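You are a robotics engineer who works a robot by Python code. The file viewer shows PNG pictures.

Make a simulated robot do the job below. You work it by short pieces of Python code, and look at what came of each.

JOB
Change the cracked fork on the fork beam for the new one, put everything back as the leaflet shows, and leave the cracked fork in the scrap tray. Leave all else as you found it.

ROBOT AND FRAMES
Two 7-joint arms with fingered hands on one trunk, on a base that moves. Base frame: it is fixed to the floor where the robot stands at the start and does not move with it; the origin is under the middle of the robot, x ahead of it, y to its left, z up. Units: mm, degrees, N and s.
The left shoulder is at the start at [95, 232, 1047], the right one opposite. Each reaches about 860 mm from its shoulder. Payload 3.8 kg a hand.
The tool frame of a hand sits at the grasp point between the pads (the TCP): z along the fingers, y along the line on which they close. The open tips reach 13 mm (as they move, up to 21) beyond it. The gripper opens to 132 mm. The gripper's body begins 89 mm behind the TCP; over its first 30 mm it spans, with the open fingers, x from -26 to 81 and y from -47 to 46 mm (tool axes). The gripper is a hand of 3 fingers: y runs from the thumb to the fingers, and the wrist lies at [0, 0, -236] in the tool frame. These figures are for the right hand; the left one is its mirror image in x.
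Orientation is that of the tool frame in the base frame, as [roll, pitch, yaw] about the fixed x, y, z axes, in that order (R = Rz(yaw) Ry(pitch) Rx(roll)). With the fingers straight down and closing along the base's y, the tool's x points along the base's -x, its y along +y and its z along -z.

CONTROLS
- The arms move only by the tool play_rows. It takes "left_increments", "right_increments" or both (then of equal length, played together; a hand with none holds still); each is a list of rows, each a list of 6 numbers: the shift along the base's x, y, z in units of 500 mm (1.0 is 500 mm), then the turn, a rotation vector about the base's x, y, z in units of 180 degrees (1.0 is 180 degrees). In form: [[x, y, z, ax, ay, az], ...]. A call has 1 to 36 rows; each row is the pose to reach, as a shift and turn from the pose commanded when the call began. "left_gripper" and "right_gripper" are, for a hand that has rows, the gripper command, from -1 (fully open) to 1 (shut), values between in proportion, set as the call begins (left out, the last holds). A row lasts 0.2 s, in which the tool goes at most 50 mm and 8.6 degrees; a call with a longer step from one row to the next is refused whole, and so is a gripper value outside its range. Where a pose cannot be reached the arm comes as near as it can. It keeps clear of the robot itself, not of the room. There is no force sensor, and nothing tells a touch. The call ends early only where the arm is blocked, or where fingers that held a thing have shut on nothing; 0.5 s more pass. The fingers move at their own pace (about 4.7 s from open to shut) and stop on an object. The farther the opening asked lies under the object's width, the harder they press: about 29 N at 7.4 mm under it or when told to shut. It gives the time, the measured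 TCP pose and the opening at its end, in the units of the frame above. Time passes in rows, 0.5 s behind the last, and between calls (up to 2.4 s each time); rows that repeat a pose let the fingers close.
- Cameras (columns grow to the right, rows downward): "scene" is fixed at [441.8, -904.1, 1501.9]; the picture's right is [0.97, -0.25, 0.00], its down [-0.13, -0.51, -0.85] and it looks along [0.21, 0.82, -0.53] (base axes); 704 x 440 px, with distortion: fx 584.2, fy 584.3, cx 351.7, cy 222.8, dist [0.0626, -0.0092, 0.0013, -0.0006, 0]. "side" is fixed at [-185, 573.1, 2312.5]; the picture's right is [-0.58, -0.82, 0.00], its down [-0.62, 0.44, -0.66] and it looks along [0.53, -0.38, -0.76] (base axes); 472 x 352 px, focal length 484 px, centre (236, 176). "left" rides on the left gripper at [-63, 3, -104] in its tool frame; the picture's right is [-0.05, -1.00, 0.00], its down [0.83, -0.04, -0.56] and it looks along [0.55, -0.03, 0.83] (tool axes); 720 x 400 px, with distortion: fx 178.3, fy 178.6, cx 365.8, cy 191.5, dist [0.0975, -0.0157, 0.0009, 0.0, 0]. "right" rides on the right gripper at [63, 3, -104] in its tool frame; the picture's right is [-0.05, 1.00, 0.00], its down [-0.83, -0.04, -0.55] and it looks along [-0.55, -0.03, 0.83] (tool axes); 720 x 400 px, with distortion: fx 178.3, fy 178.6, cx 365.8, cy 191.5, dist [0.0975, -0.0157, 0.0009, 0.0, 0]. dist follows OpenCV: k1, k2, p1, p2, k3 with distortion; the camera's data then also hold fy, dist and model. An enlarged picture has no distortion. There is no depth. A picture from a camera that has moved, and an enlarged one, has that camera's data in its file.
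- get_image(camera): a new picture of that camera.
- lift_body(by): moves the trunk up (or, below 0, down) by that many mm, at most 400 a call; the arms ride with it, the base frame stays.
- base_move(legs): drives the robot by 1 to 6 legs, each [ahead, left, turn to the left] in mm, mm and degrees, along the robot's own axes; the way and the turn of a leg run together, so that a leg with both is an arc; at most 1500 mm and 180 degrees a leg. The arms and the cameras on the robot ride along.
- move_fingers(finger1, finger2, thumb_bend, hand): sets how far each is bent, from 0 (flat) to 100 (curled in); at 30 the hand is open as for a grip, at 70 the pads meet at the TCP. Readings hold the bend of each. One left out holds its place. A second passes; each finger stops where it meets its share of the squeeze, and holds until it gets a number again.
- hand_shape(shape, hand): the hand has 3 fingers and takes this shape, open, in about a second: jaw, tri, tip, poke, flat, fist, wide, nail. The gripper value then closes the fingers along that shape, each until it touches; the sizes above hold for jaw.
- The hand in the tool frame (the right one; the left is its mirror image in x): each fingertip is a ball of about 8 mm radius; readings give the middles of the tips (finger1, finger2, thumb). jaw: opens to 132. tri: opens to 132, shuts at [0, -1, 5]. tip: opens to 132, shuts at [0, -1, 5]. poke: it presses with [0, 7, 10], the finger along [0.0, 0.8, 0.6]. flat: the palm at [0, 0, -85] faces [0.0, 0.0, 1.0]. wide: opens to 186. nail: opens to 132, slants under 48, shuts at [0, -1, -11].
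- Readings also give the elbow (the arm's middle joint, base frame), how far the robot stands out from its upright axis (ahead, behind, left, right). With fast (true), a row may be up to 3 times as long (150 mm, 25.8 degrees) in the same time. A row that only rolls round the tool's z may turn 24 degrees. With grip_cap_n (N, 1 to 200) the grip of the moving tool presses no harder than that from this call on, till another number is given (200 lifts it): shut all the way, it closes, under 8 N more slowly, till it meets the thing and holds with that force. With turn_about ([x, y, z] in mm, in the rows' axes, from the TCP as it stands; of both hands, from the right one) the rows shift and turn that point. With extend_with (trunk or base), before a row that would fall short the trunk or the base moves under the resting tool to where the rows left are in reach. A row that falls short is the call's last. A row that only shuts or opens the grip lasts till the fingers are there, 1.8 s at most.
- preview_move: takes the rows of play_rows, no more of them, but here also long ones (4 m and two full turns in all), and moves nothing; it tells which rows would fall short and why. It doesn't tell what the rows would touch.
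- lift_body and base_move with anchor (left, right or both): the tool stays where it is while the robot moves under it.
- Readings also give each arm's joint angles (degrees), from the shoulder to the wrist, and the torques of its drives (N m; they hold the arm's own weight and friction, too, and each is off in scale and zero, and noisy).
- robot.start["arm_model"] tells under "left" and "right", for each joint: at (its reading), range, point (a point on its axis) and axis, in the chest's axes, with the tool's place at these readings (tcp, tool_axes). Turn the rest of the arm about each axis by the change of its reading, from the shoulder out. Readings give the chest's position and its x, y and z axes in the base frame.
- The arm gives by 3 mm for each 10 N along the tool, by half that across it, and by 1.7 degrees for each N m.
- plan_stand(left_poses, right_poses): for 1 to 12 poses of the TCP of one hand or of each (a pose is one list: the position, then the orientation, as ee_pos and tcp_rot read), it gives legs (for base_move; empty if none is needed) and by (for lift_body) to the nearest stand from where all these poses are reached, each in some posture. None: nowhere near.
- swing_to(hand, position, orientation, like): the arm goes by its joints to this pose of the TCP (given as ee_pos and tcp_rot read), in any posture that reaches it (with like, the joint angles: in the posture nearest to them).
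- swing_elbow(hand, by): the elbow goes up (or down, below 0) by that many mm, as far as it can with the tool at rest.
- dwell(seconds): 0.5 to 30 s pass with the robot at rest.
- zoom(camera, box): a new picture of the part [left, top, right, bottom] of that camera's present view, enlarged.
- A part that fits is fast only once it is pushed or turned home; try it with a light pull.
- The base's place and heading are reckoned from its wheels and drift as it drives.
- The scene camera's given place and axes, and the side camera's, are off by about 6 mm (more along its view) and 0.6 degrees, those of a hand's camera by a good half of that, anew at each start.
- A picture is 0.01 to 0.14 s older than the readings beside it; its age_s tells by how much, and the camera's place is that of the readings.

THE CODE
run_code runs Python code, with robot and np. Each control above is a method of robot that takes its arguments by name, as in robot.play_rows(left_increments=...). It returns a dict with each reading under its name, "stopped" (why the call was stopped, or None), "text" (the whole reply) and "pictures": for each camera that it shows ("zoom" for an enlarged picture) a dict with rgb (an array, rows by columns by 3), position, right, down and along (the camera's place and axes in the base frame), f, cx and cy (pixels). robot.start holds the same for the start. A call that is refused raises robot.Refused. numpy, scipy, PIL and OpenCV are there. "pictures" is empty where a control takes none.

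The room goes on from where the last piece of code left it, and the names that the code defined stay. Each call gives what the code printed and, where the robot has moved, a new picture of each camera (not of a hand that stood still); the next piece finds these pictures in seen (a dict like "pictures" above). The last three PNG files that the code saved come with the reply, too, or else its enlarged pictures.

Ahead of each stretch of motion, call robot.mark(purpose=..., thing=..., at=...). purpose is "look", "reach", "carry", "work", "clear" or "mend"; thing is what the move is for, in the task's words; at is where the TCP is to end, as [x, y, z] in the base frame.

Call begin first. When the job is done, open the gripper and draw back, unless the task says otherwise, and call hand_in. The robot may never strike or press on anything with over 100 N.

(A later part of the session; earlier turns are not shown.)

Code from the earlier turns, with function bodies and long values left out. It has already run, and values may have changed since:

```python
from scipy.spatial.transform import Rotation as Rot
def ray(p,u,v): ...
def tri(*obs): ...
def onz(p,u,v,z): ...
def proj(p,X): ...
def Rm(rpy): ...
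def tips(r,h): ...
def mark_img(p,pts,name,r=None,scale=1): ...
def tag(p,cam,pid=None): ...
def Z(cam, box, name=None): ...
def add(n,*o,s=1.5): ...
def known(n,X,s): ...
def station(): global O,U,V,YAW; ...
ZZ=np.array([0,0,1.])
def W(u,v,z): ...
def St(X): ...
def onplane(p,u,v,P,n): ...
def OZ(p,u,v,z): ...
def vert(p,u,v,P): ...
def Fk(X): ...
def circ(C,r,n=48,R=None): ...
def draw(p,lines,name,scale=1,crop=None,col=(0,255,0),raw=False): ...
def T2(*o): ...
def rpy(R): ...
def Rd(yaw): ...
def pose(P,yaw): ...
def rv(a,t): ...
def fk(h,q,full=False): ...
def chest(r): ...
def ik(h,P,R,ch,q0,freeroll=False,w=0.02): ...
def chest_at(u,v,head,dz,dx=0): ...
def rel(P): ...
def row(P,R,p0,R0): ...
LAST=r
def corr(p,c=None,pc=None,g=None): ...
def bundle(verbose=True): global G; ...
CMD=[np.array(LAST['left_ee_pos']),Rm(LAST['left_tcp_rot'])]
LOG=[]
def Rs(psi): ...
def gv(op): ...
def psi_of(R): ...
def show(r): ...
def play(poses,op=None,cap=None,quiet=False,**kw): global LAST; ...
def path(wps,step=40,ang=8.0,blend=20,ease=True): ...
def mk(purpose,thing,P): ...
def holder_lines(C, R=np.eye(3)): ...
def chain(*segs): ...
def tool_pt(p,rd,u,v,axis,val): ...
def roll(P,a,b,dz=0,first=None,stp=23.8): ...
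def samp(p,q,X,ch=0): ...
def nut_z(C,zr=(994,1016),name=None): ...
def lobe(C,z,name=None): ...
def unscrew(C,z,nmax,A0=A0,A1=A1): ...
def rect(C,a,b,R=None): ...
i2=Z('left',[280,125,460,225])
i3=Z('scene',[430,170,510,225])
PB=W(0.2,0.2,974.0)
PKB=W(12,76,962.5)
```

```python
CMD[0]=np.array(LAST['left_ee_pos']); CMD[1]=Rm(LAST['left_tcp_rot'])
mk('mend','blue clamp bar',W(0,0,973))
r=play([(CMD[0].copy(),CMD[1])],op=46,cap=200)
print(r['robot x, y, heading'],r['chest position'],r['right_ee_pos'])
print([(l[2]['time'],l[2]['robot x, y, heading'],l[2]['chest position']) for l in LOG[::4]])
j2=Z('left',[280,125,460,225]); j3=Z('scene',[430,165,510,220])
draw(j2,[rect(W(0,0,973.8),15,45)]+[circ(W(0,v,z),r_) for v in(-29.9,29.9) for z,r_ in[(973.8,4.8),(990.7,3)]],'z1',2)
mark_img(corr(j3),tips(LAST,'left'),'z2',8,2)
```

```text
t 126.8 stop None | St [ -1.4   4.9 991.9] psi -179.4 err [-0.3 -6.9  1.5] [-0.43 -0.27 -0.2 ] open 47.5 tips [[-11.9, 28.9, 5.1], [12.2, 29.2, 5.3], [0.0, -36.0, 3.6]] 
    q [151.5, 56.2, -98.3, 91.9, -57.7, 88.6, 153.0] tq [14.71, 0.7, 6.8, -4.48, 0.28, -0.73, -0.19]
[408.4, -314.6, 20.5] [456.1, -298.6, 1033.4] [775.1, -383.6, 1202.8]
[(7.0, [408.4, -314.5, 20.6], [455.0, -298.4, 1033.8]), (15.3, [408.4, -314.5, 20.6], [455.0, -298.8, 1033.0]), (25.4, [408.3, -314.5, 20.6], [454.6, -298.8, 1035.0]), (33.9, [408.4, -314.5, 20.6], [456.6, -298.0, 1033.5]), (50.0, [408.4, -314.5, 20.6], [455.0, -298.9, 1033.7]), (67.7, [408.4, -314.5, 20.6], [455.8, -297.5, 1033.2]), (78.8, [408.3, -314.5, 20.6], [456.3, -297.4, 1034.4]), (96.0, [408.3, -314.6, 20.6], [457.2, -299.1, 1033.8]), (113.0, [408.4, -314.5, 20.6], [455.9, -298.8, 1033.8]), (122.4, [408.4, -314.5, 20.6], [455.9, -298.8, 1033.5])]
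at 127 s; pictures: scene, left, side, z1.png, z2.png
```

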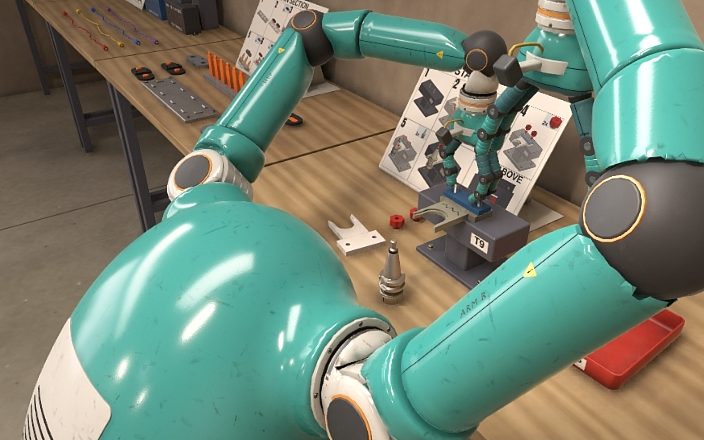

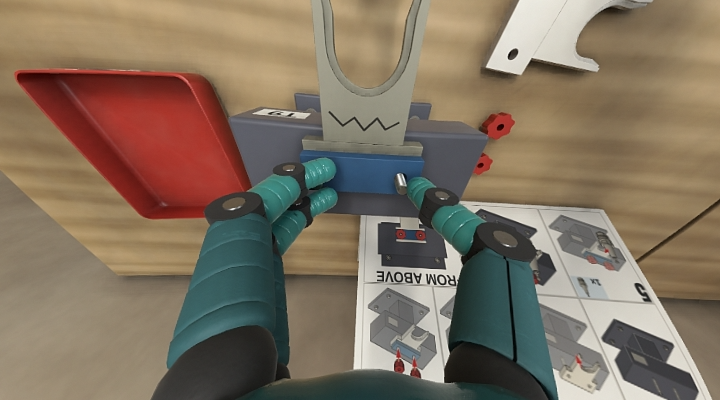

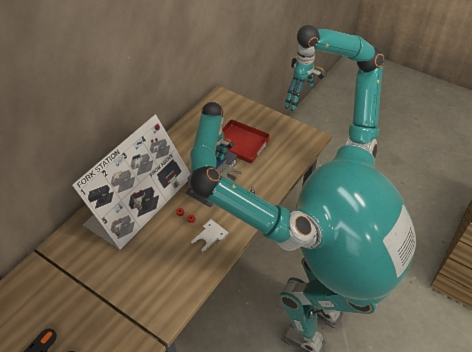

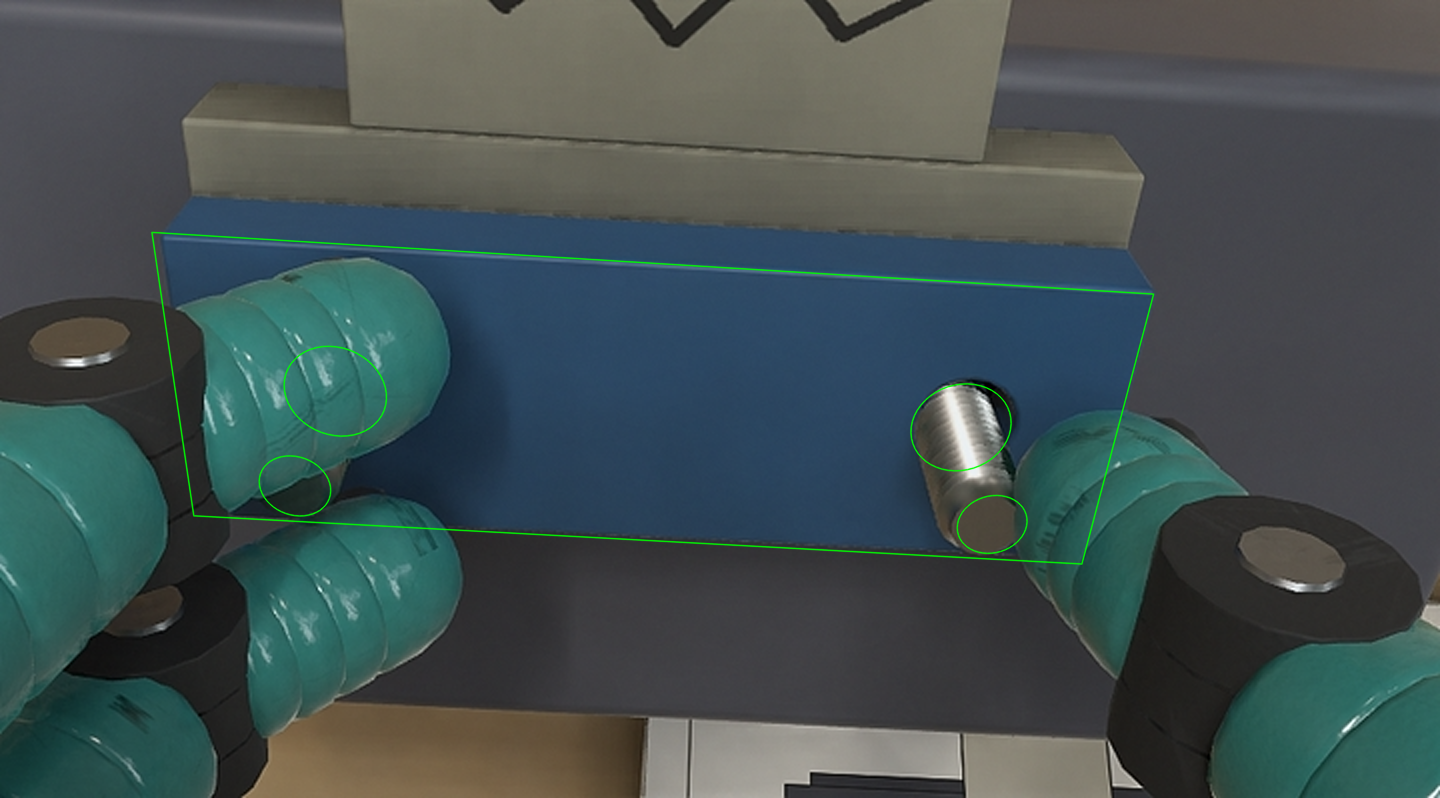

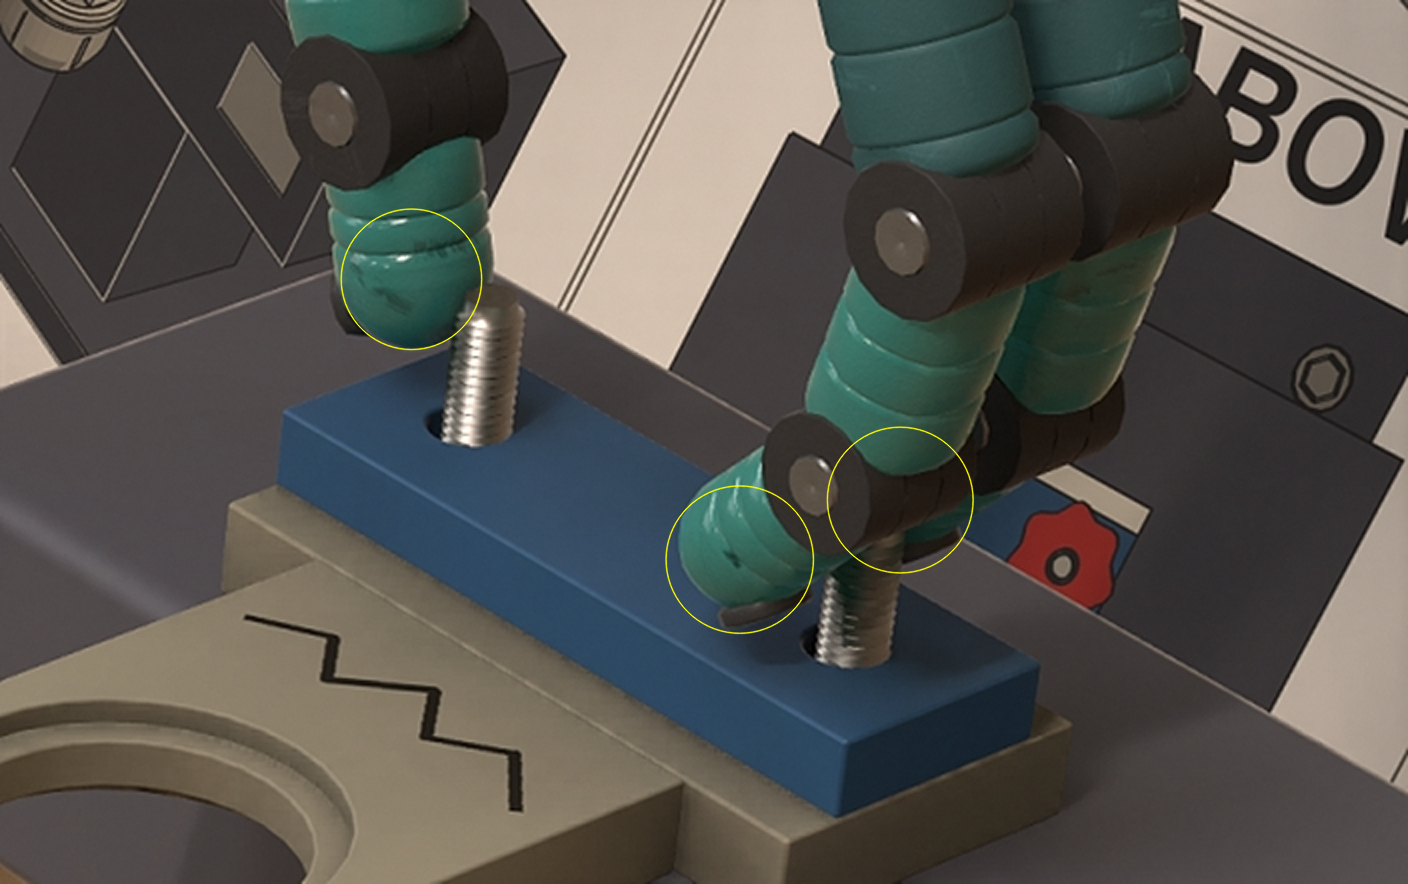

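```python
CMD[0]=W(-1.3,3.0,992); CMD[1]=Rs(180.4)
r=play(path([(W(0,0,996),Rs(180))],step=2)+[(W(0,0,996),Rs(180))]*4,op=103)
j2=Z('left',[280,125,460,225])
draw(j2,[rect(W(0,0,973.8),15,45)]+[circ(W(0,v,z),r_) for v in(-29.9,29.9) for z,r_ in[(973.8,4.8),(990.7,3)]],'z1',2)
```

```text
t 128.5 stop None | St [-2.000e-01  1.000e-01  9.953e+02] psi 180.0 err [-0.2  0.1 -0.7] [ 0.38  0.14 -0.03] open 102.7 tips [[-12.2, 58.7, 5.1], [12.5, 59.3, 5.7], [-0.1, -59.1, 4.1]] 
    q [151.6, 55.5, -98.0, 91.0, -57.5, 89.0, 152.4] tq [14.56, 2.32, 5.99, -4.31, 0.18, -0.08, -0.17]
at 129 s; pictures: scene, left, side, z1.png
```

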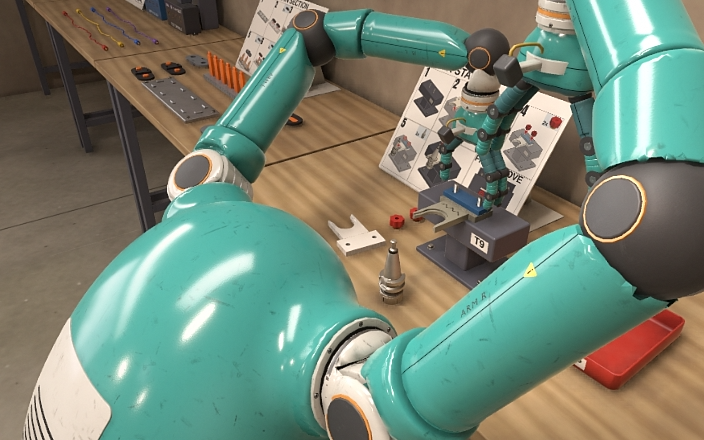

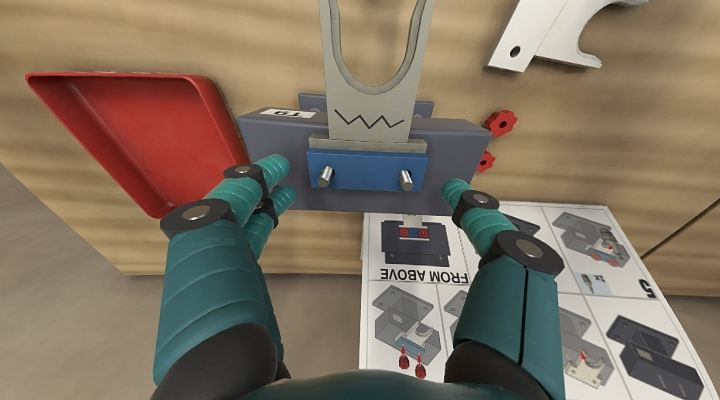

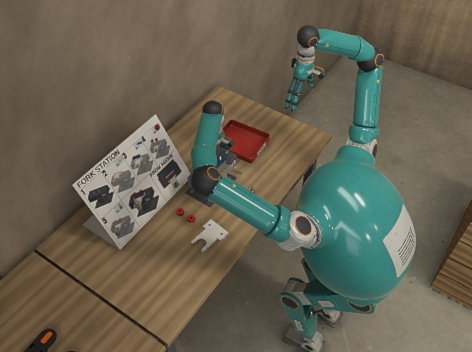

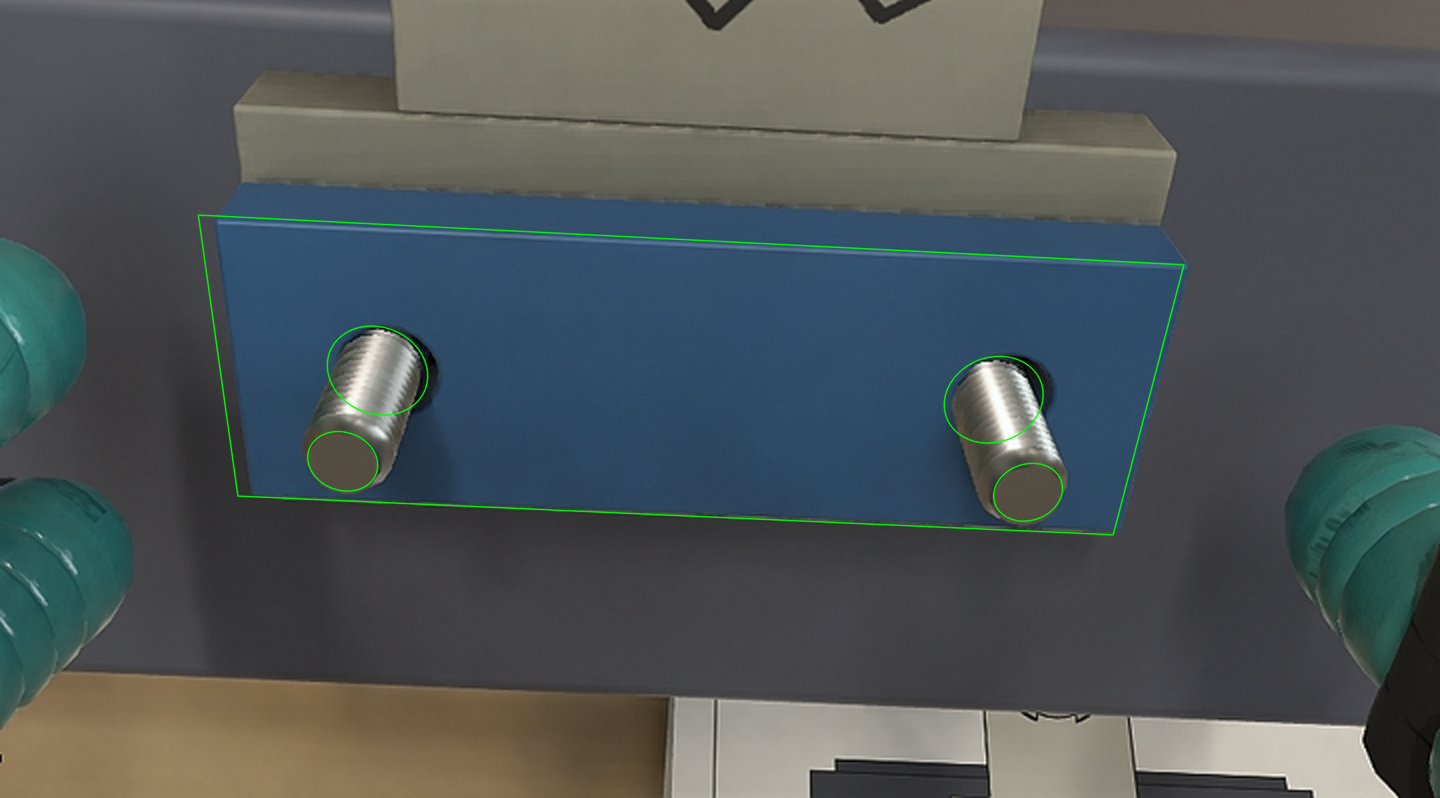

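```python
CMD[1]=Rot.from_rotvec(np.radians([.22,.08,0])).as_matrix()@CMD[1]
PB=W(0.2,0,972.7)
r=play(path([(PB,Rs(180))],step=10))
r=play([(PB,Rs(180))],op=82)
j1=Z('left',[270,125,470,235]); j3=Z('scene',[430,170,510,225])
draw(j1,[circ(W(0,v,z),r_) for v in(-29.9,29.9) for z,r_ in[(990.7,3)]]+[[t] for t in tips(LAST,'left')],'z1',2)
mark_img(corr(j3),tips(LAST,'left'),'z2',8,2)
```

```text
t 129.6 stop None | St [6.000e-01 1.500e+00 9.731e+02] psi 180.0 err [0.4 1.5 0.4] [ 0.38  0.14 -0.03] open 102.7 tips [[-12.2, 58.7, 5.1], [12.5, 59.3, 5.7], [-0.1, -59.1, 4.1]] 
    q [149.8, 55.8, -98.6, 93.2, -59.0, 86.4, 153.3] tq [14.44, 2.46, 5.98, -4.18, 0.16, -0.12, -0.16]
t 131.1 stop None | St [1.900e+00 5.000e-01 9.728e+02] psi 180.0 err [1.7 0.5 0.1] [ 0.38  0.14 -0.03] open 83.1 tips [[-12.7, 49.7, 4.8], [12.4, 49.9, 4.9], [0.3, -50.9, 3.4]] 
    q [149.8, 55.7, -98.6, 93.1, -59.0, 86.4, 153.3] tq [14.39, 2.93, 5.5, -4.24, -0.11, 0.47, -0.17]
at 131 s; pictures: scene, left, side, z1.png, z2.png
```

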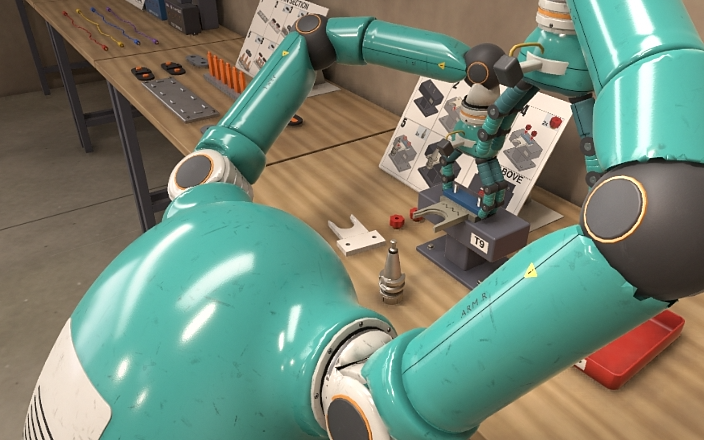

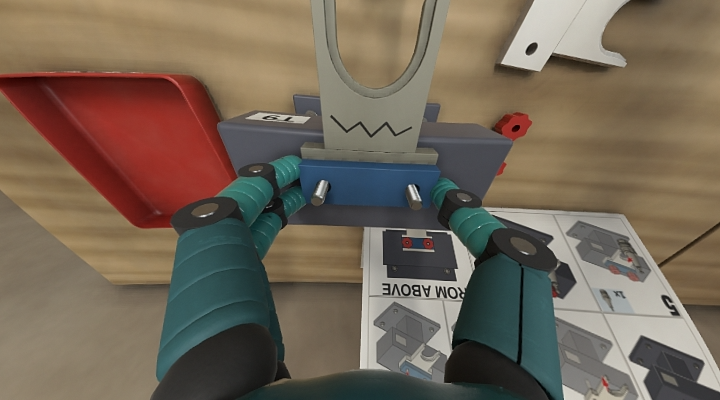

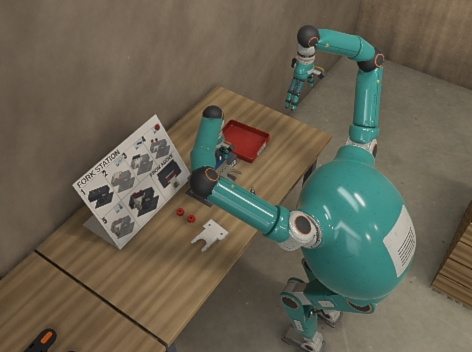

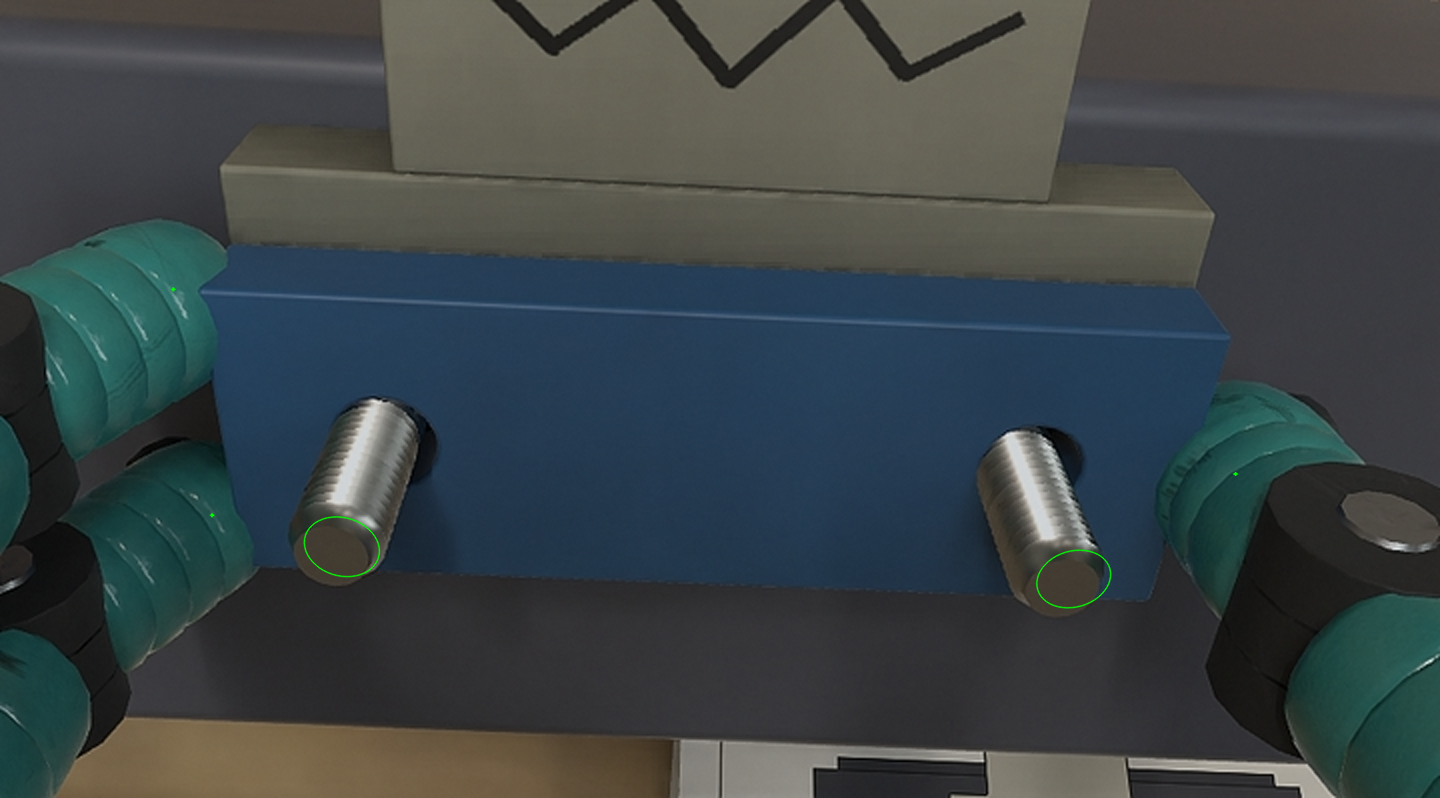

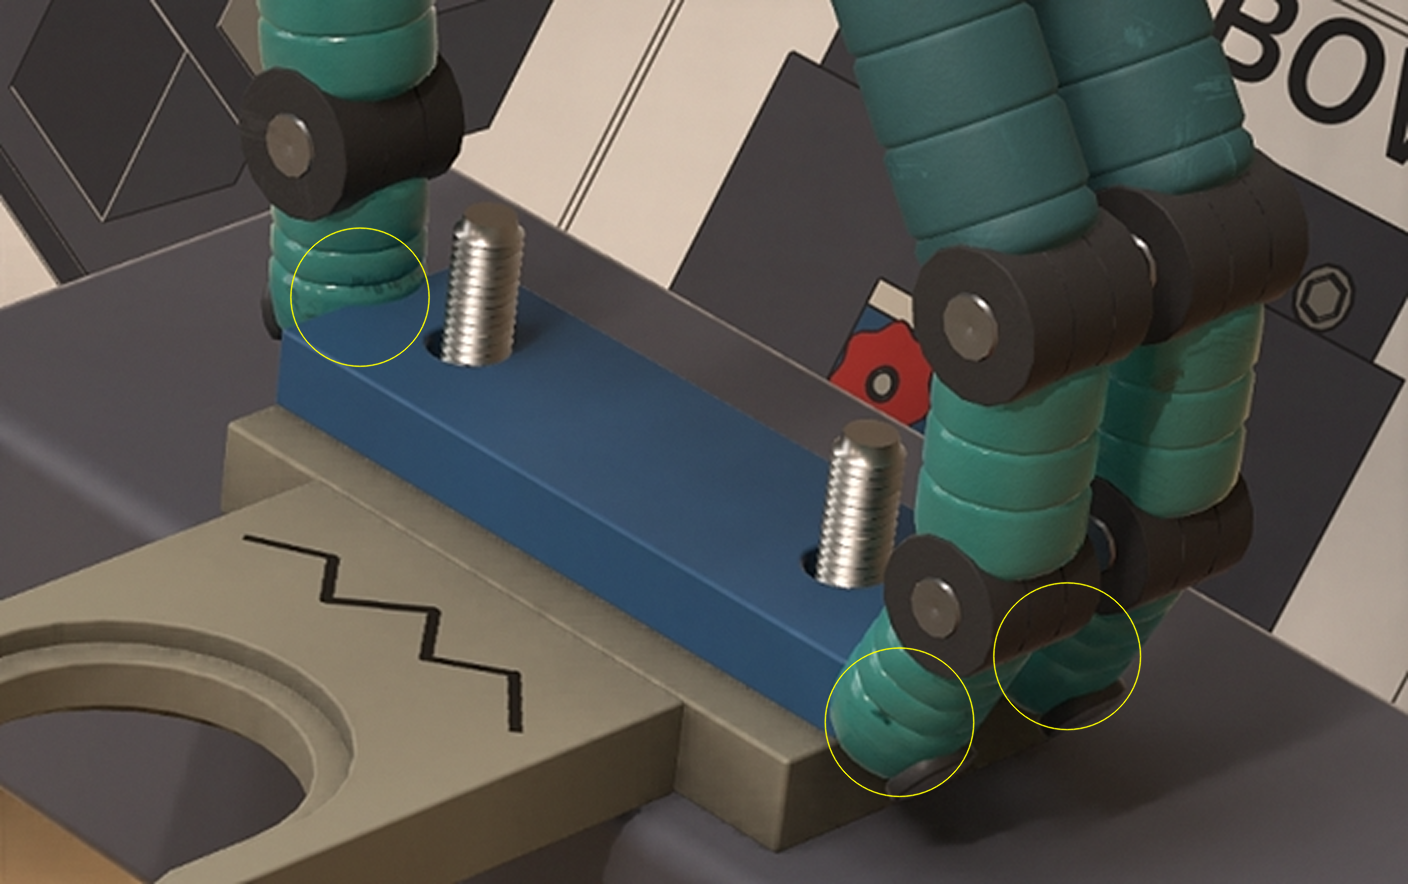

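```python
mk('carry','blue clamp bar',W(12,76,961.5))
r=play(path([(W(0,-0.6,980),Rs(180))],step=3))
j1=Z('left',[270,125,470,235],'z1'); j3=Z('scene',[410,170,510,235],'z2')
```

```text
t 132.4 stop None | St [7.000e-01 8.000e-01 9.792e+02] psi 180.0 err [ 0.7  1.4 -0.8] [ 0.34  0.23 -0.03] open 84.4 tips [[-12.7, 49.7, 4.8], [12.4, 49.9, 4.9], [-0.2, -52.1, 4.2]] 
    q [150.2, 55.7, -98.3, 92.6, -58.6, 87.1, 153.1] tq [15.79, 3.79, 5.95, -4.56, -0.11, 0.76, -0.17]
at 132 s; pictures: scene, left, side, z1.png, z2.png
```

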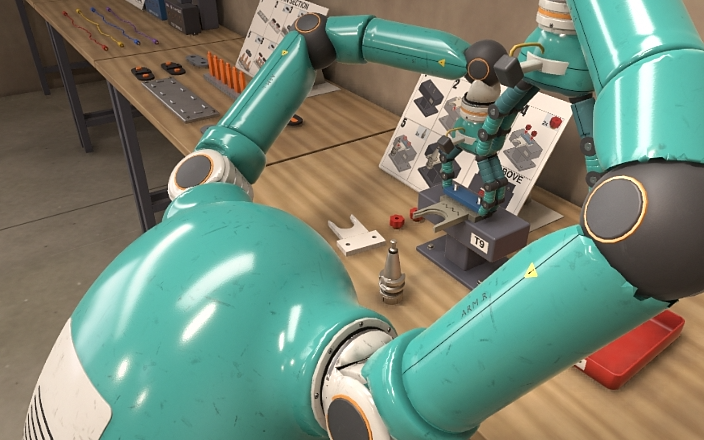

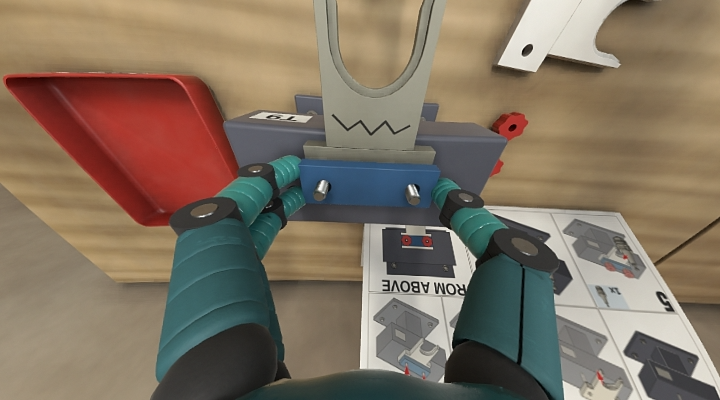

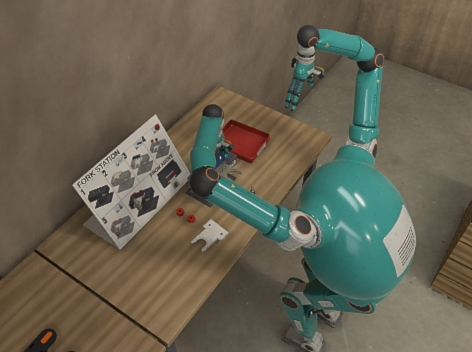

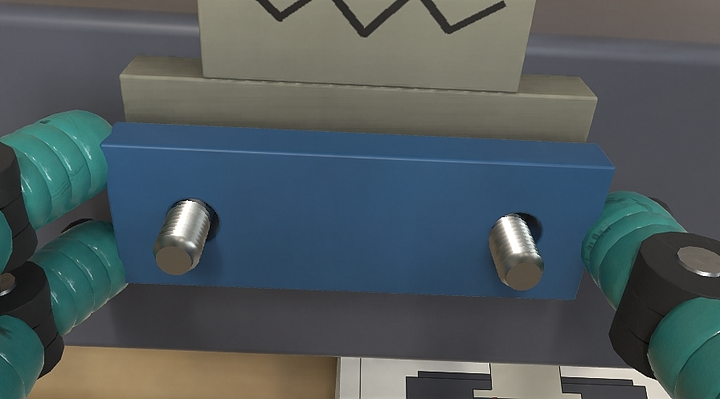

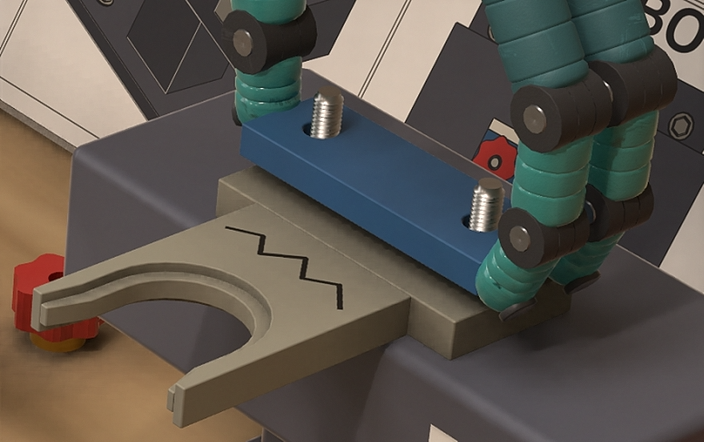

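```python
CMD[0]=CMD[0]+0.6*U+1.0*V
PKB=W(12,75,961.3)
ps=chain(([(W(0.2,-1.3,984),Rs(180)),(W(0.2,-1.3,1004),Rs(180))],dict(step=5,ease=False,blend=1)),
         ([(W(1,5,1014),Rs(172)),(W(12,72,1010),Rs(102)),(W(12,75,969),Rs(90))],dict(step=18,ang=8.4,blend=12)),
         ([(PKB,Rs(90))],dict(step=4,ease=False)))
r=play(ps)
k1=Z('left',[270,125,470,235],'z1'); k2=Z('scene',[400,160,500,235],'z2')
```

```text
t 136.7 stop None | St [ 12.   76.1 962. ] psi 90.2 err [0.  1.1 0.7] [ 0.17 -0.47  0.17] open 83.7 tips [[-12.7, 49.7, 4.8], [12.2, 49.0, 4.9], [-0.2, -52.5, 3.9]] 
    q [138.8, 66.7, -87.3, 97.0, -67.4, 92.8, 59.6] tq [15.02, 2.13, 7.17, -3.7, 0.12, -0.14, -0.2]
at 137 s; pictures: scene, left, side, z1.png, z2.png
```

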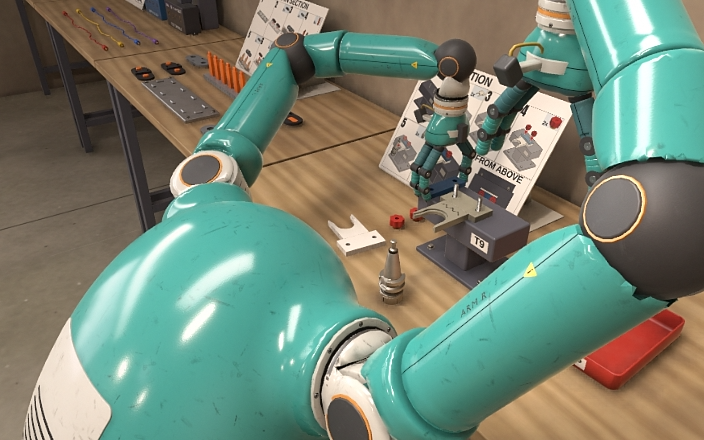

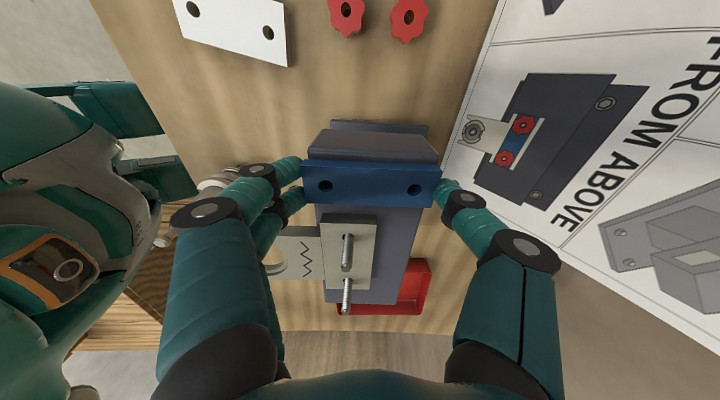

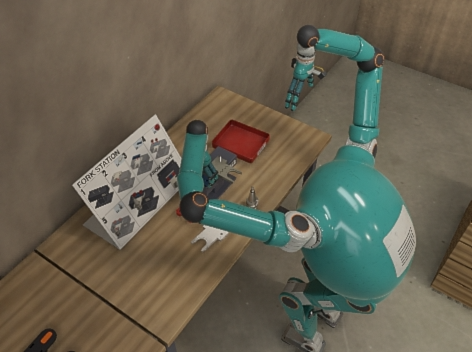

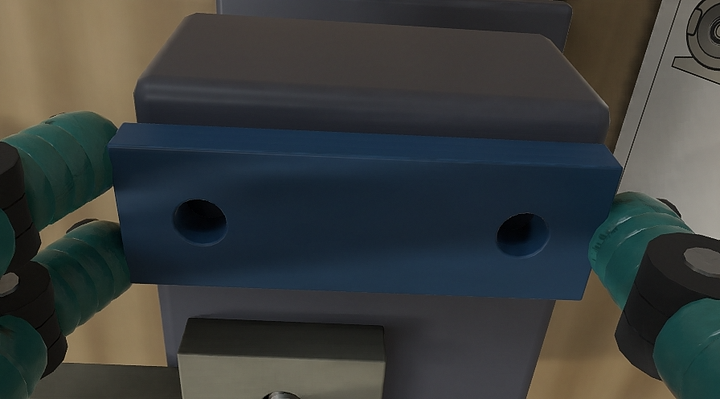

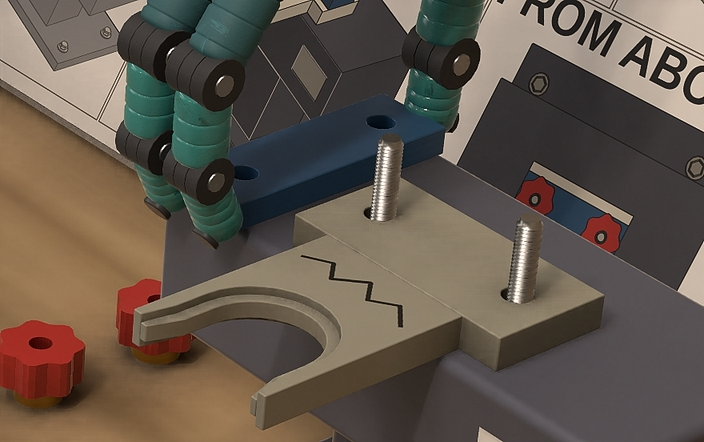

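```python
X1=T2((k1,199,221),(k2,243,173)); X2=T2((k1,522.5,234.5),(k2,381,121.5)); print(St(X1[0]),X1[1],St(X2[0]),X2[1])
for zt in(-1,0,1): print(zt,tool_pt(k1,LAST,199,221,2,zt),tool_pt(k1,LAST,522.5,234.5,2,zt))
print('old fork corners',[St(OZ(k2,u,v,963.6)) for u,v in[(296,214),(499,340),(604,294),(263,398),(136,311)]])
r=robot.preview_move(left_increments=[row(P,Rs(y),CMD[0],CMD[1]) for P,y in[(W(12,75,1020),80),(W(-49,1,1020),0),(W(-49,1,964),0),(W(-49,1,1020),0),(W(25,-235,1010),0),(W(33,-250,900),0),(W(33,-250,836),0)]]); print(r['text'])
```

```text
[-16.4  77.1 961.8] [0.1, 0.1] [ 43.2  77.6 962.2] [0.1, 0.1]
-1 [-1.5 28.  -1. ] [ -2.2 -30.7  -1. ]
0 [-0.9 28.3 -0. ] [ -1.5 -31.1   0. ]
1 [-0.3 28.5  1. ] [ -0.9 -31.4   1. ]
old fork corners [array([-22.3,  45.3, 963.6]), array([-22.7, -44.5, 963.6]), array([ 22. , -43.2, 963.6]), array([-100.9,  -29.5,  963.6]), array([-100.6,   28.1,  963.6])]
every row is in reach
left fingertips at the last pose, as now bent (base frame): [[967.0, -236.0, 831.0], [945.0, -245.0, 831.0], [992.0, -337.0, 832.0]]
at 137 s; pictures: scene, side
```

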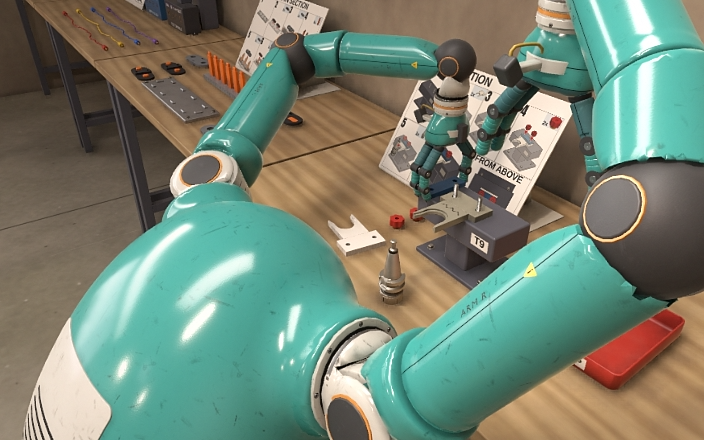

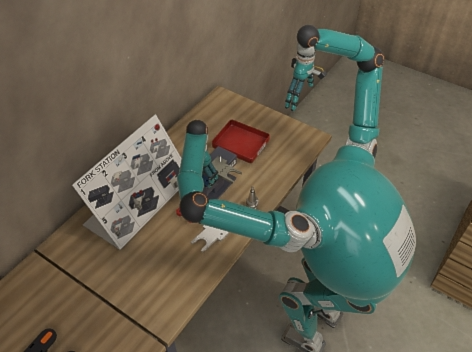

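```python
mk('clear','blue clamp bar',PKB+30*ZZ)
r=play([(PKB,Rs(90))]+path([(PKB+28*ZZ,Rs(90))],step=14,ease=False),op=100)
k3=Z('left',[280,110,460,210],'z1'); k4=Z('scene',[410,165,490,220],'z2'); RD_k3=LAST
mk('reach','cracked fork',W(-49.5,1,963.5))
r=play(path([(W(8,70,1015),Rs(78)),(W(-49.5,3,1015),Rs(10)),(W(-49.5,0.8,988),Rs(0))],step=20,ang=8.4,blend=12),op=74)
k5=Z('left',[280,60,460,215])
def fork_lines(C,R=None,t=11.1):
    R=np.c_[U,V,ZZ] if R is None else R
    o=np.array([[21.8,44.7],[21.8,-44.7],[-21.8,-44.7],[-21.8,-29.1],[-99.5,-29.1]]); o2=np.array([[21.8,44.7],[-21.8,44.7],[-21.8,29.1],[-99.5,29.1]])
    f=lambda a,z=0:np.array(C)+np.c_[a,np.full(len(a),z)]@R.T
    return [f(o),f(o2)]+[circ(np.array(C)+R@[0,v,0],4.8,R=R) for v in(-29.85,29.85)]
def stud_lines(): return [circ(W(0,v,990.7),3) for v in(-29.85,29.85)]
draw(k5,fork_lines(W(-0.3,0.7,963.5))+stud_lines(),'z3',2,(100,0,620,399))
```

```text
t 138.7 stop None | St [ 10.9  77.1 991.3] psi 90.2 err [-1.1  2.1  2. ] [ 0.17 -0.47  0.17] open 98.1 tips [[-12.3, 58.2, 4.8], [12.1, 58.0, 4.9], [0.0, -59.7, 4.4]] 
    q [141.0, 66.4, -85.9, 94.4, -65.8, 96.3, 58.8] tq [13.98, 0.99, 6.36, -3.76, 0.17, -0.03, -0.17]
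t 141.6 stop None | St [-51.    1.7 986.8] psi 0.1 err [-1.5  0.9 -1.2] [-0.38 -0.14  0.07] open 73.1 tips [[-12.4, 43.7, 4.7], [11.7, 44.4, 5.6], [0.1, -46.1, 4.9]] 
    q [136.0, 59.1, -73.1, 103.9, -66.0, 98.6, -12.6] tq [13.64, 2.04, 6.25, -3.6, 0.11, -0.16, -0.12]
at 142 s; pictures: scene, left, side, z1.png, z2.png, z3.png
```

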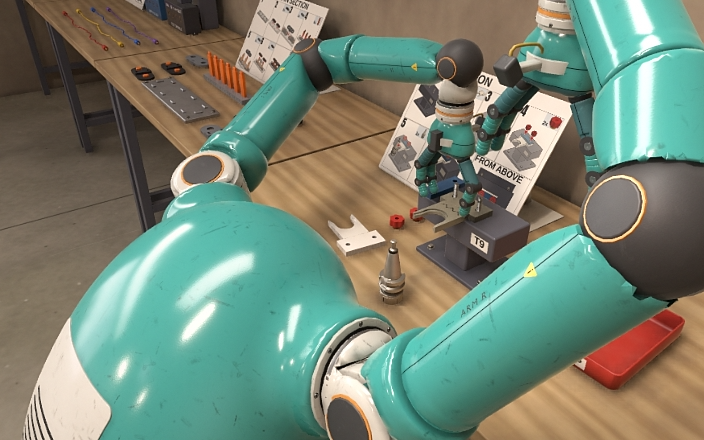

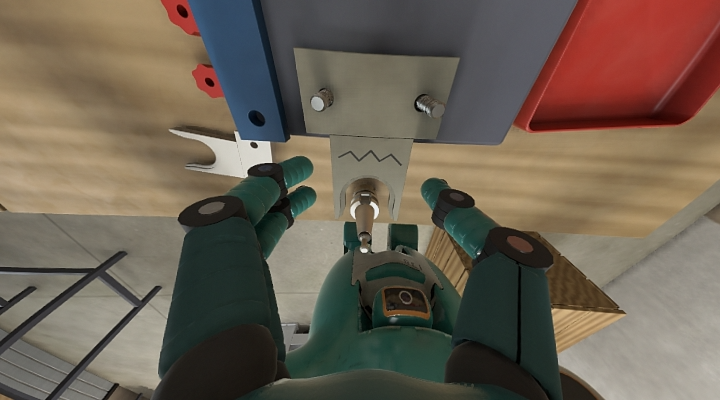

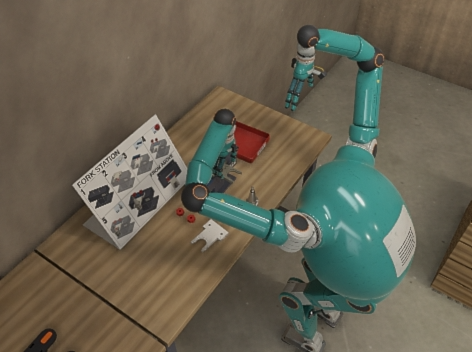

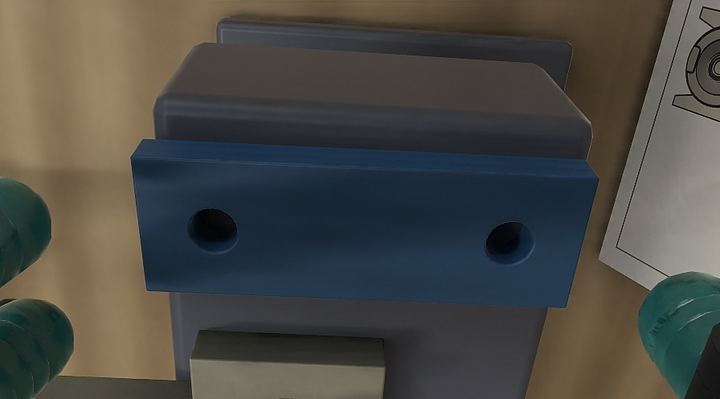

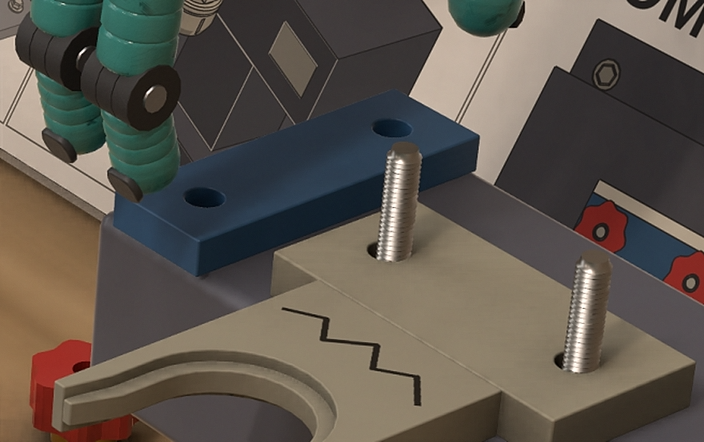

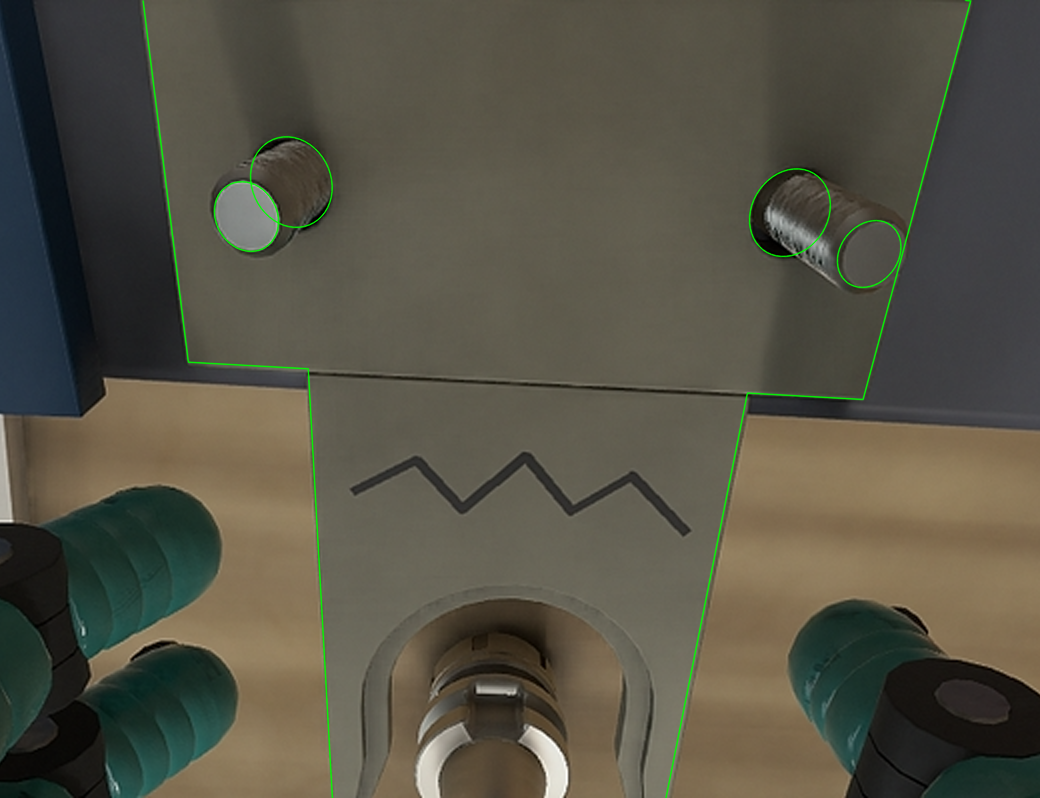

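```python
CMD[0]=CMD[0]-0.9*U+1.2*V; CMD[1]=CMD[1]@rv([1,0,0],np.radians(0.42))
PF=W(-50,1.3,963.2)
r=play(path([(PF,Rs(0))],step=12))
r=play([(PF,Rs(0))],op=49)
mk('carry','cracked fork',W(33,-250,837))
r=play(path([(PF+12*ZZ,Rs(0))],step=4))
l1=Z('left',[270,40,480,215],'z1'); l2=Z('scene',[400,165,510,235],'z2')
```

```text
t 142.7 stop None | St [-49.3   1.  962.9] psi -0.0 err [ 0.7 -0.3 -0.3] [ 0.33 -0.31 -0.03] open 73.1 tips [[-12.4, 43.7, 4.7], [11.7, 44.4, 5.6], [0.1, -46.1, 4.9]] 
    q [133.8, 58.8, -74.0, 106.1, -68.5, 96.5, -11.4] tq [13.84, 2.69, 6.43, -3.61, 0.12, -0.12, -0.21]
t 144.0 stop None | St [-4.920e+01  8.000e-01  9.628e+02] psi -0.0 err [ 0.8 -0.5 -0.4] [ 0.23 -0.34 -0.03] open 52.3 tips [[-12.0, 35.6, 5.8], [12.1, 33.2, 5.2], [0.3, -34.9, 4.0]] 
    q [133.8, 58.7, -74.0, 106.0, -68.5, 96.4, -11.5] tq [14.32, 2.34, 6.63, -3.47, 0.18, 0.08, -0.14]
t 145.3 stop None | St [-4.880e+01  7.000e-01  9.738e+02] psi -0.0 err [ 1.2 -0.6 -1.4] [ 0.2  -0.25 -0.03] open 52.5 tips [[-12.0, 35.6, 5.8], [12.1, 33.2, 5.2], [0.3, -34.9, 4.0]] 
    q [134.7, 58.6, -73.3, 104.7, -67.5, 97.8, -12.0] tq [15.15, 2.41, 7.13, -3.82, 0.16, 0.11, -0.18]
at 145 s; pictures: scene, left, side, z1.png, z2.png
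```

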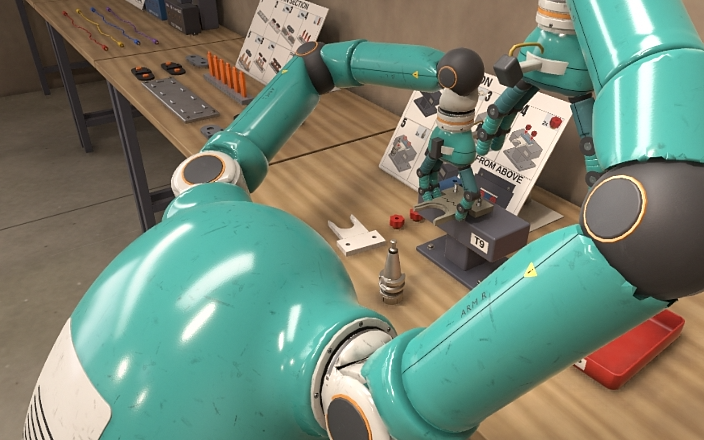

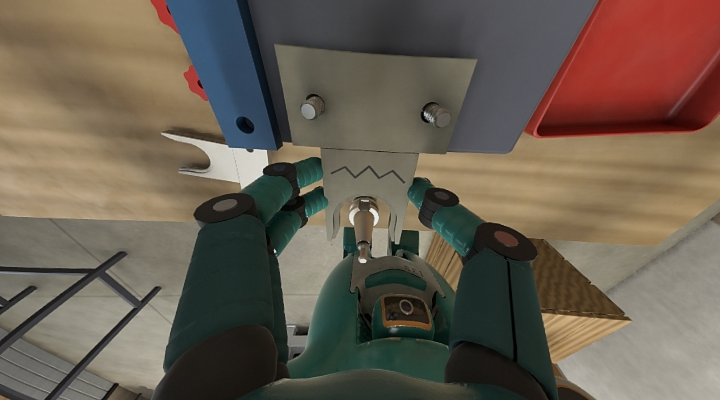

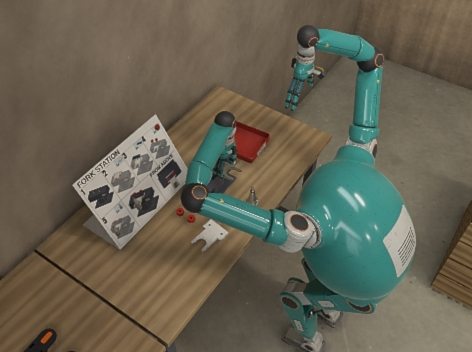

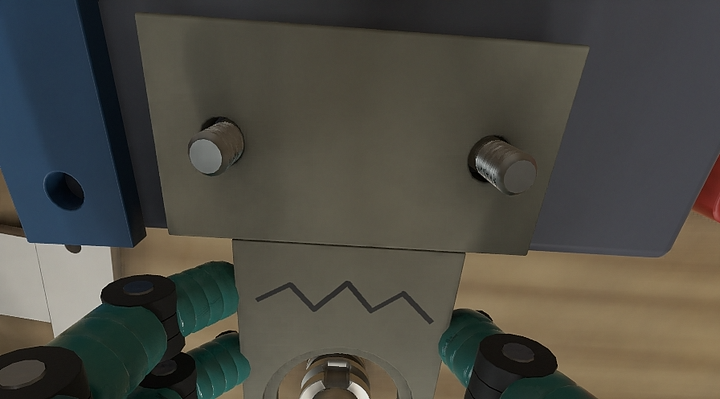

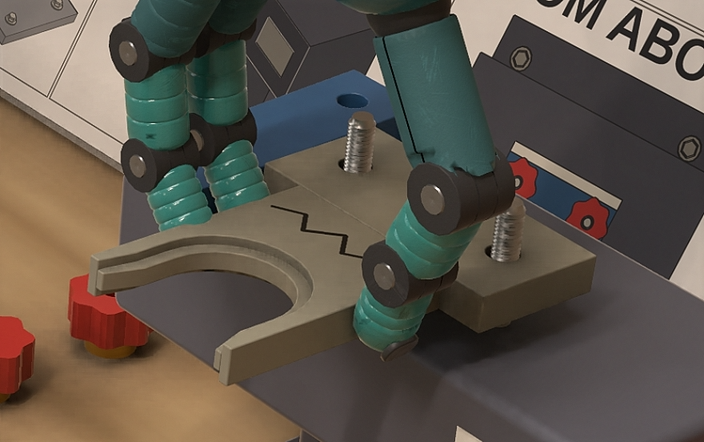

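```python
ps=chain(([(W(-50.5,1.0,1008),Rs(0))],dict(step=7,ease=False)),
         ([(W(-47,-10,1020),Rs(0)),(W(28,-235,1010),Rs(3)),(W(33,-250,900),Rs(4)),(W(33,-250,880),Rs(4))],dict(step=30,blend=22)))
r=play(ps); print('elbow',St(r['left_elbow']))
l3=Z('right',[320,135,430,235],'z1'); l4=Z('left',[200,0,560,260],'z2')
```

```text
t 149.5 stop None | St [  32.7 -252.   878.2] psi 4.2 err [-0.3 -2.  -1.8] [0.09 0.04 0.17] open 52.2 tips [[-12.0, 35.6, 5.8], [12.1, 33.2, 5.2], [0.3, -34.9, 4.0]] 
    q [135.4, 5.5, -81.4, 39.0, -76.7, 92.4, -23.7] tq [18.01, 6.59, 4.43, -2.52, 0.1, -0.2, -0.12]
elbow [-1.3010e+02  4.0000e-01  1.0973e+03]
at 150 s; pictures: scene, left, side, z1.png, z2.png
```

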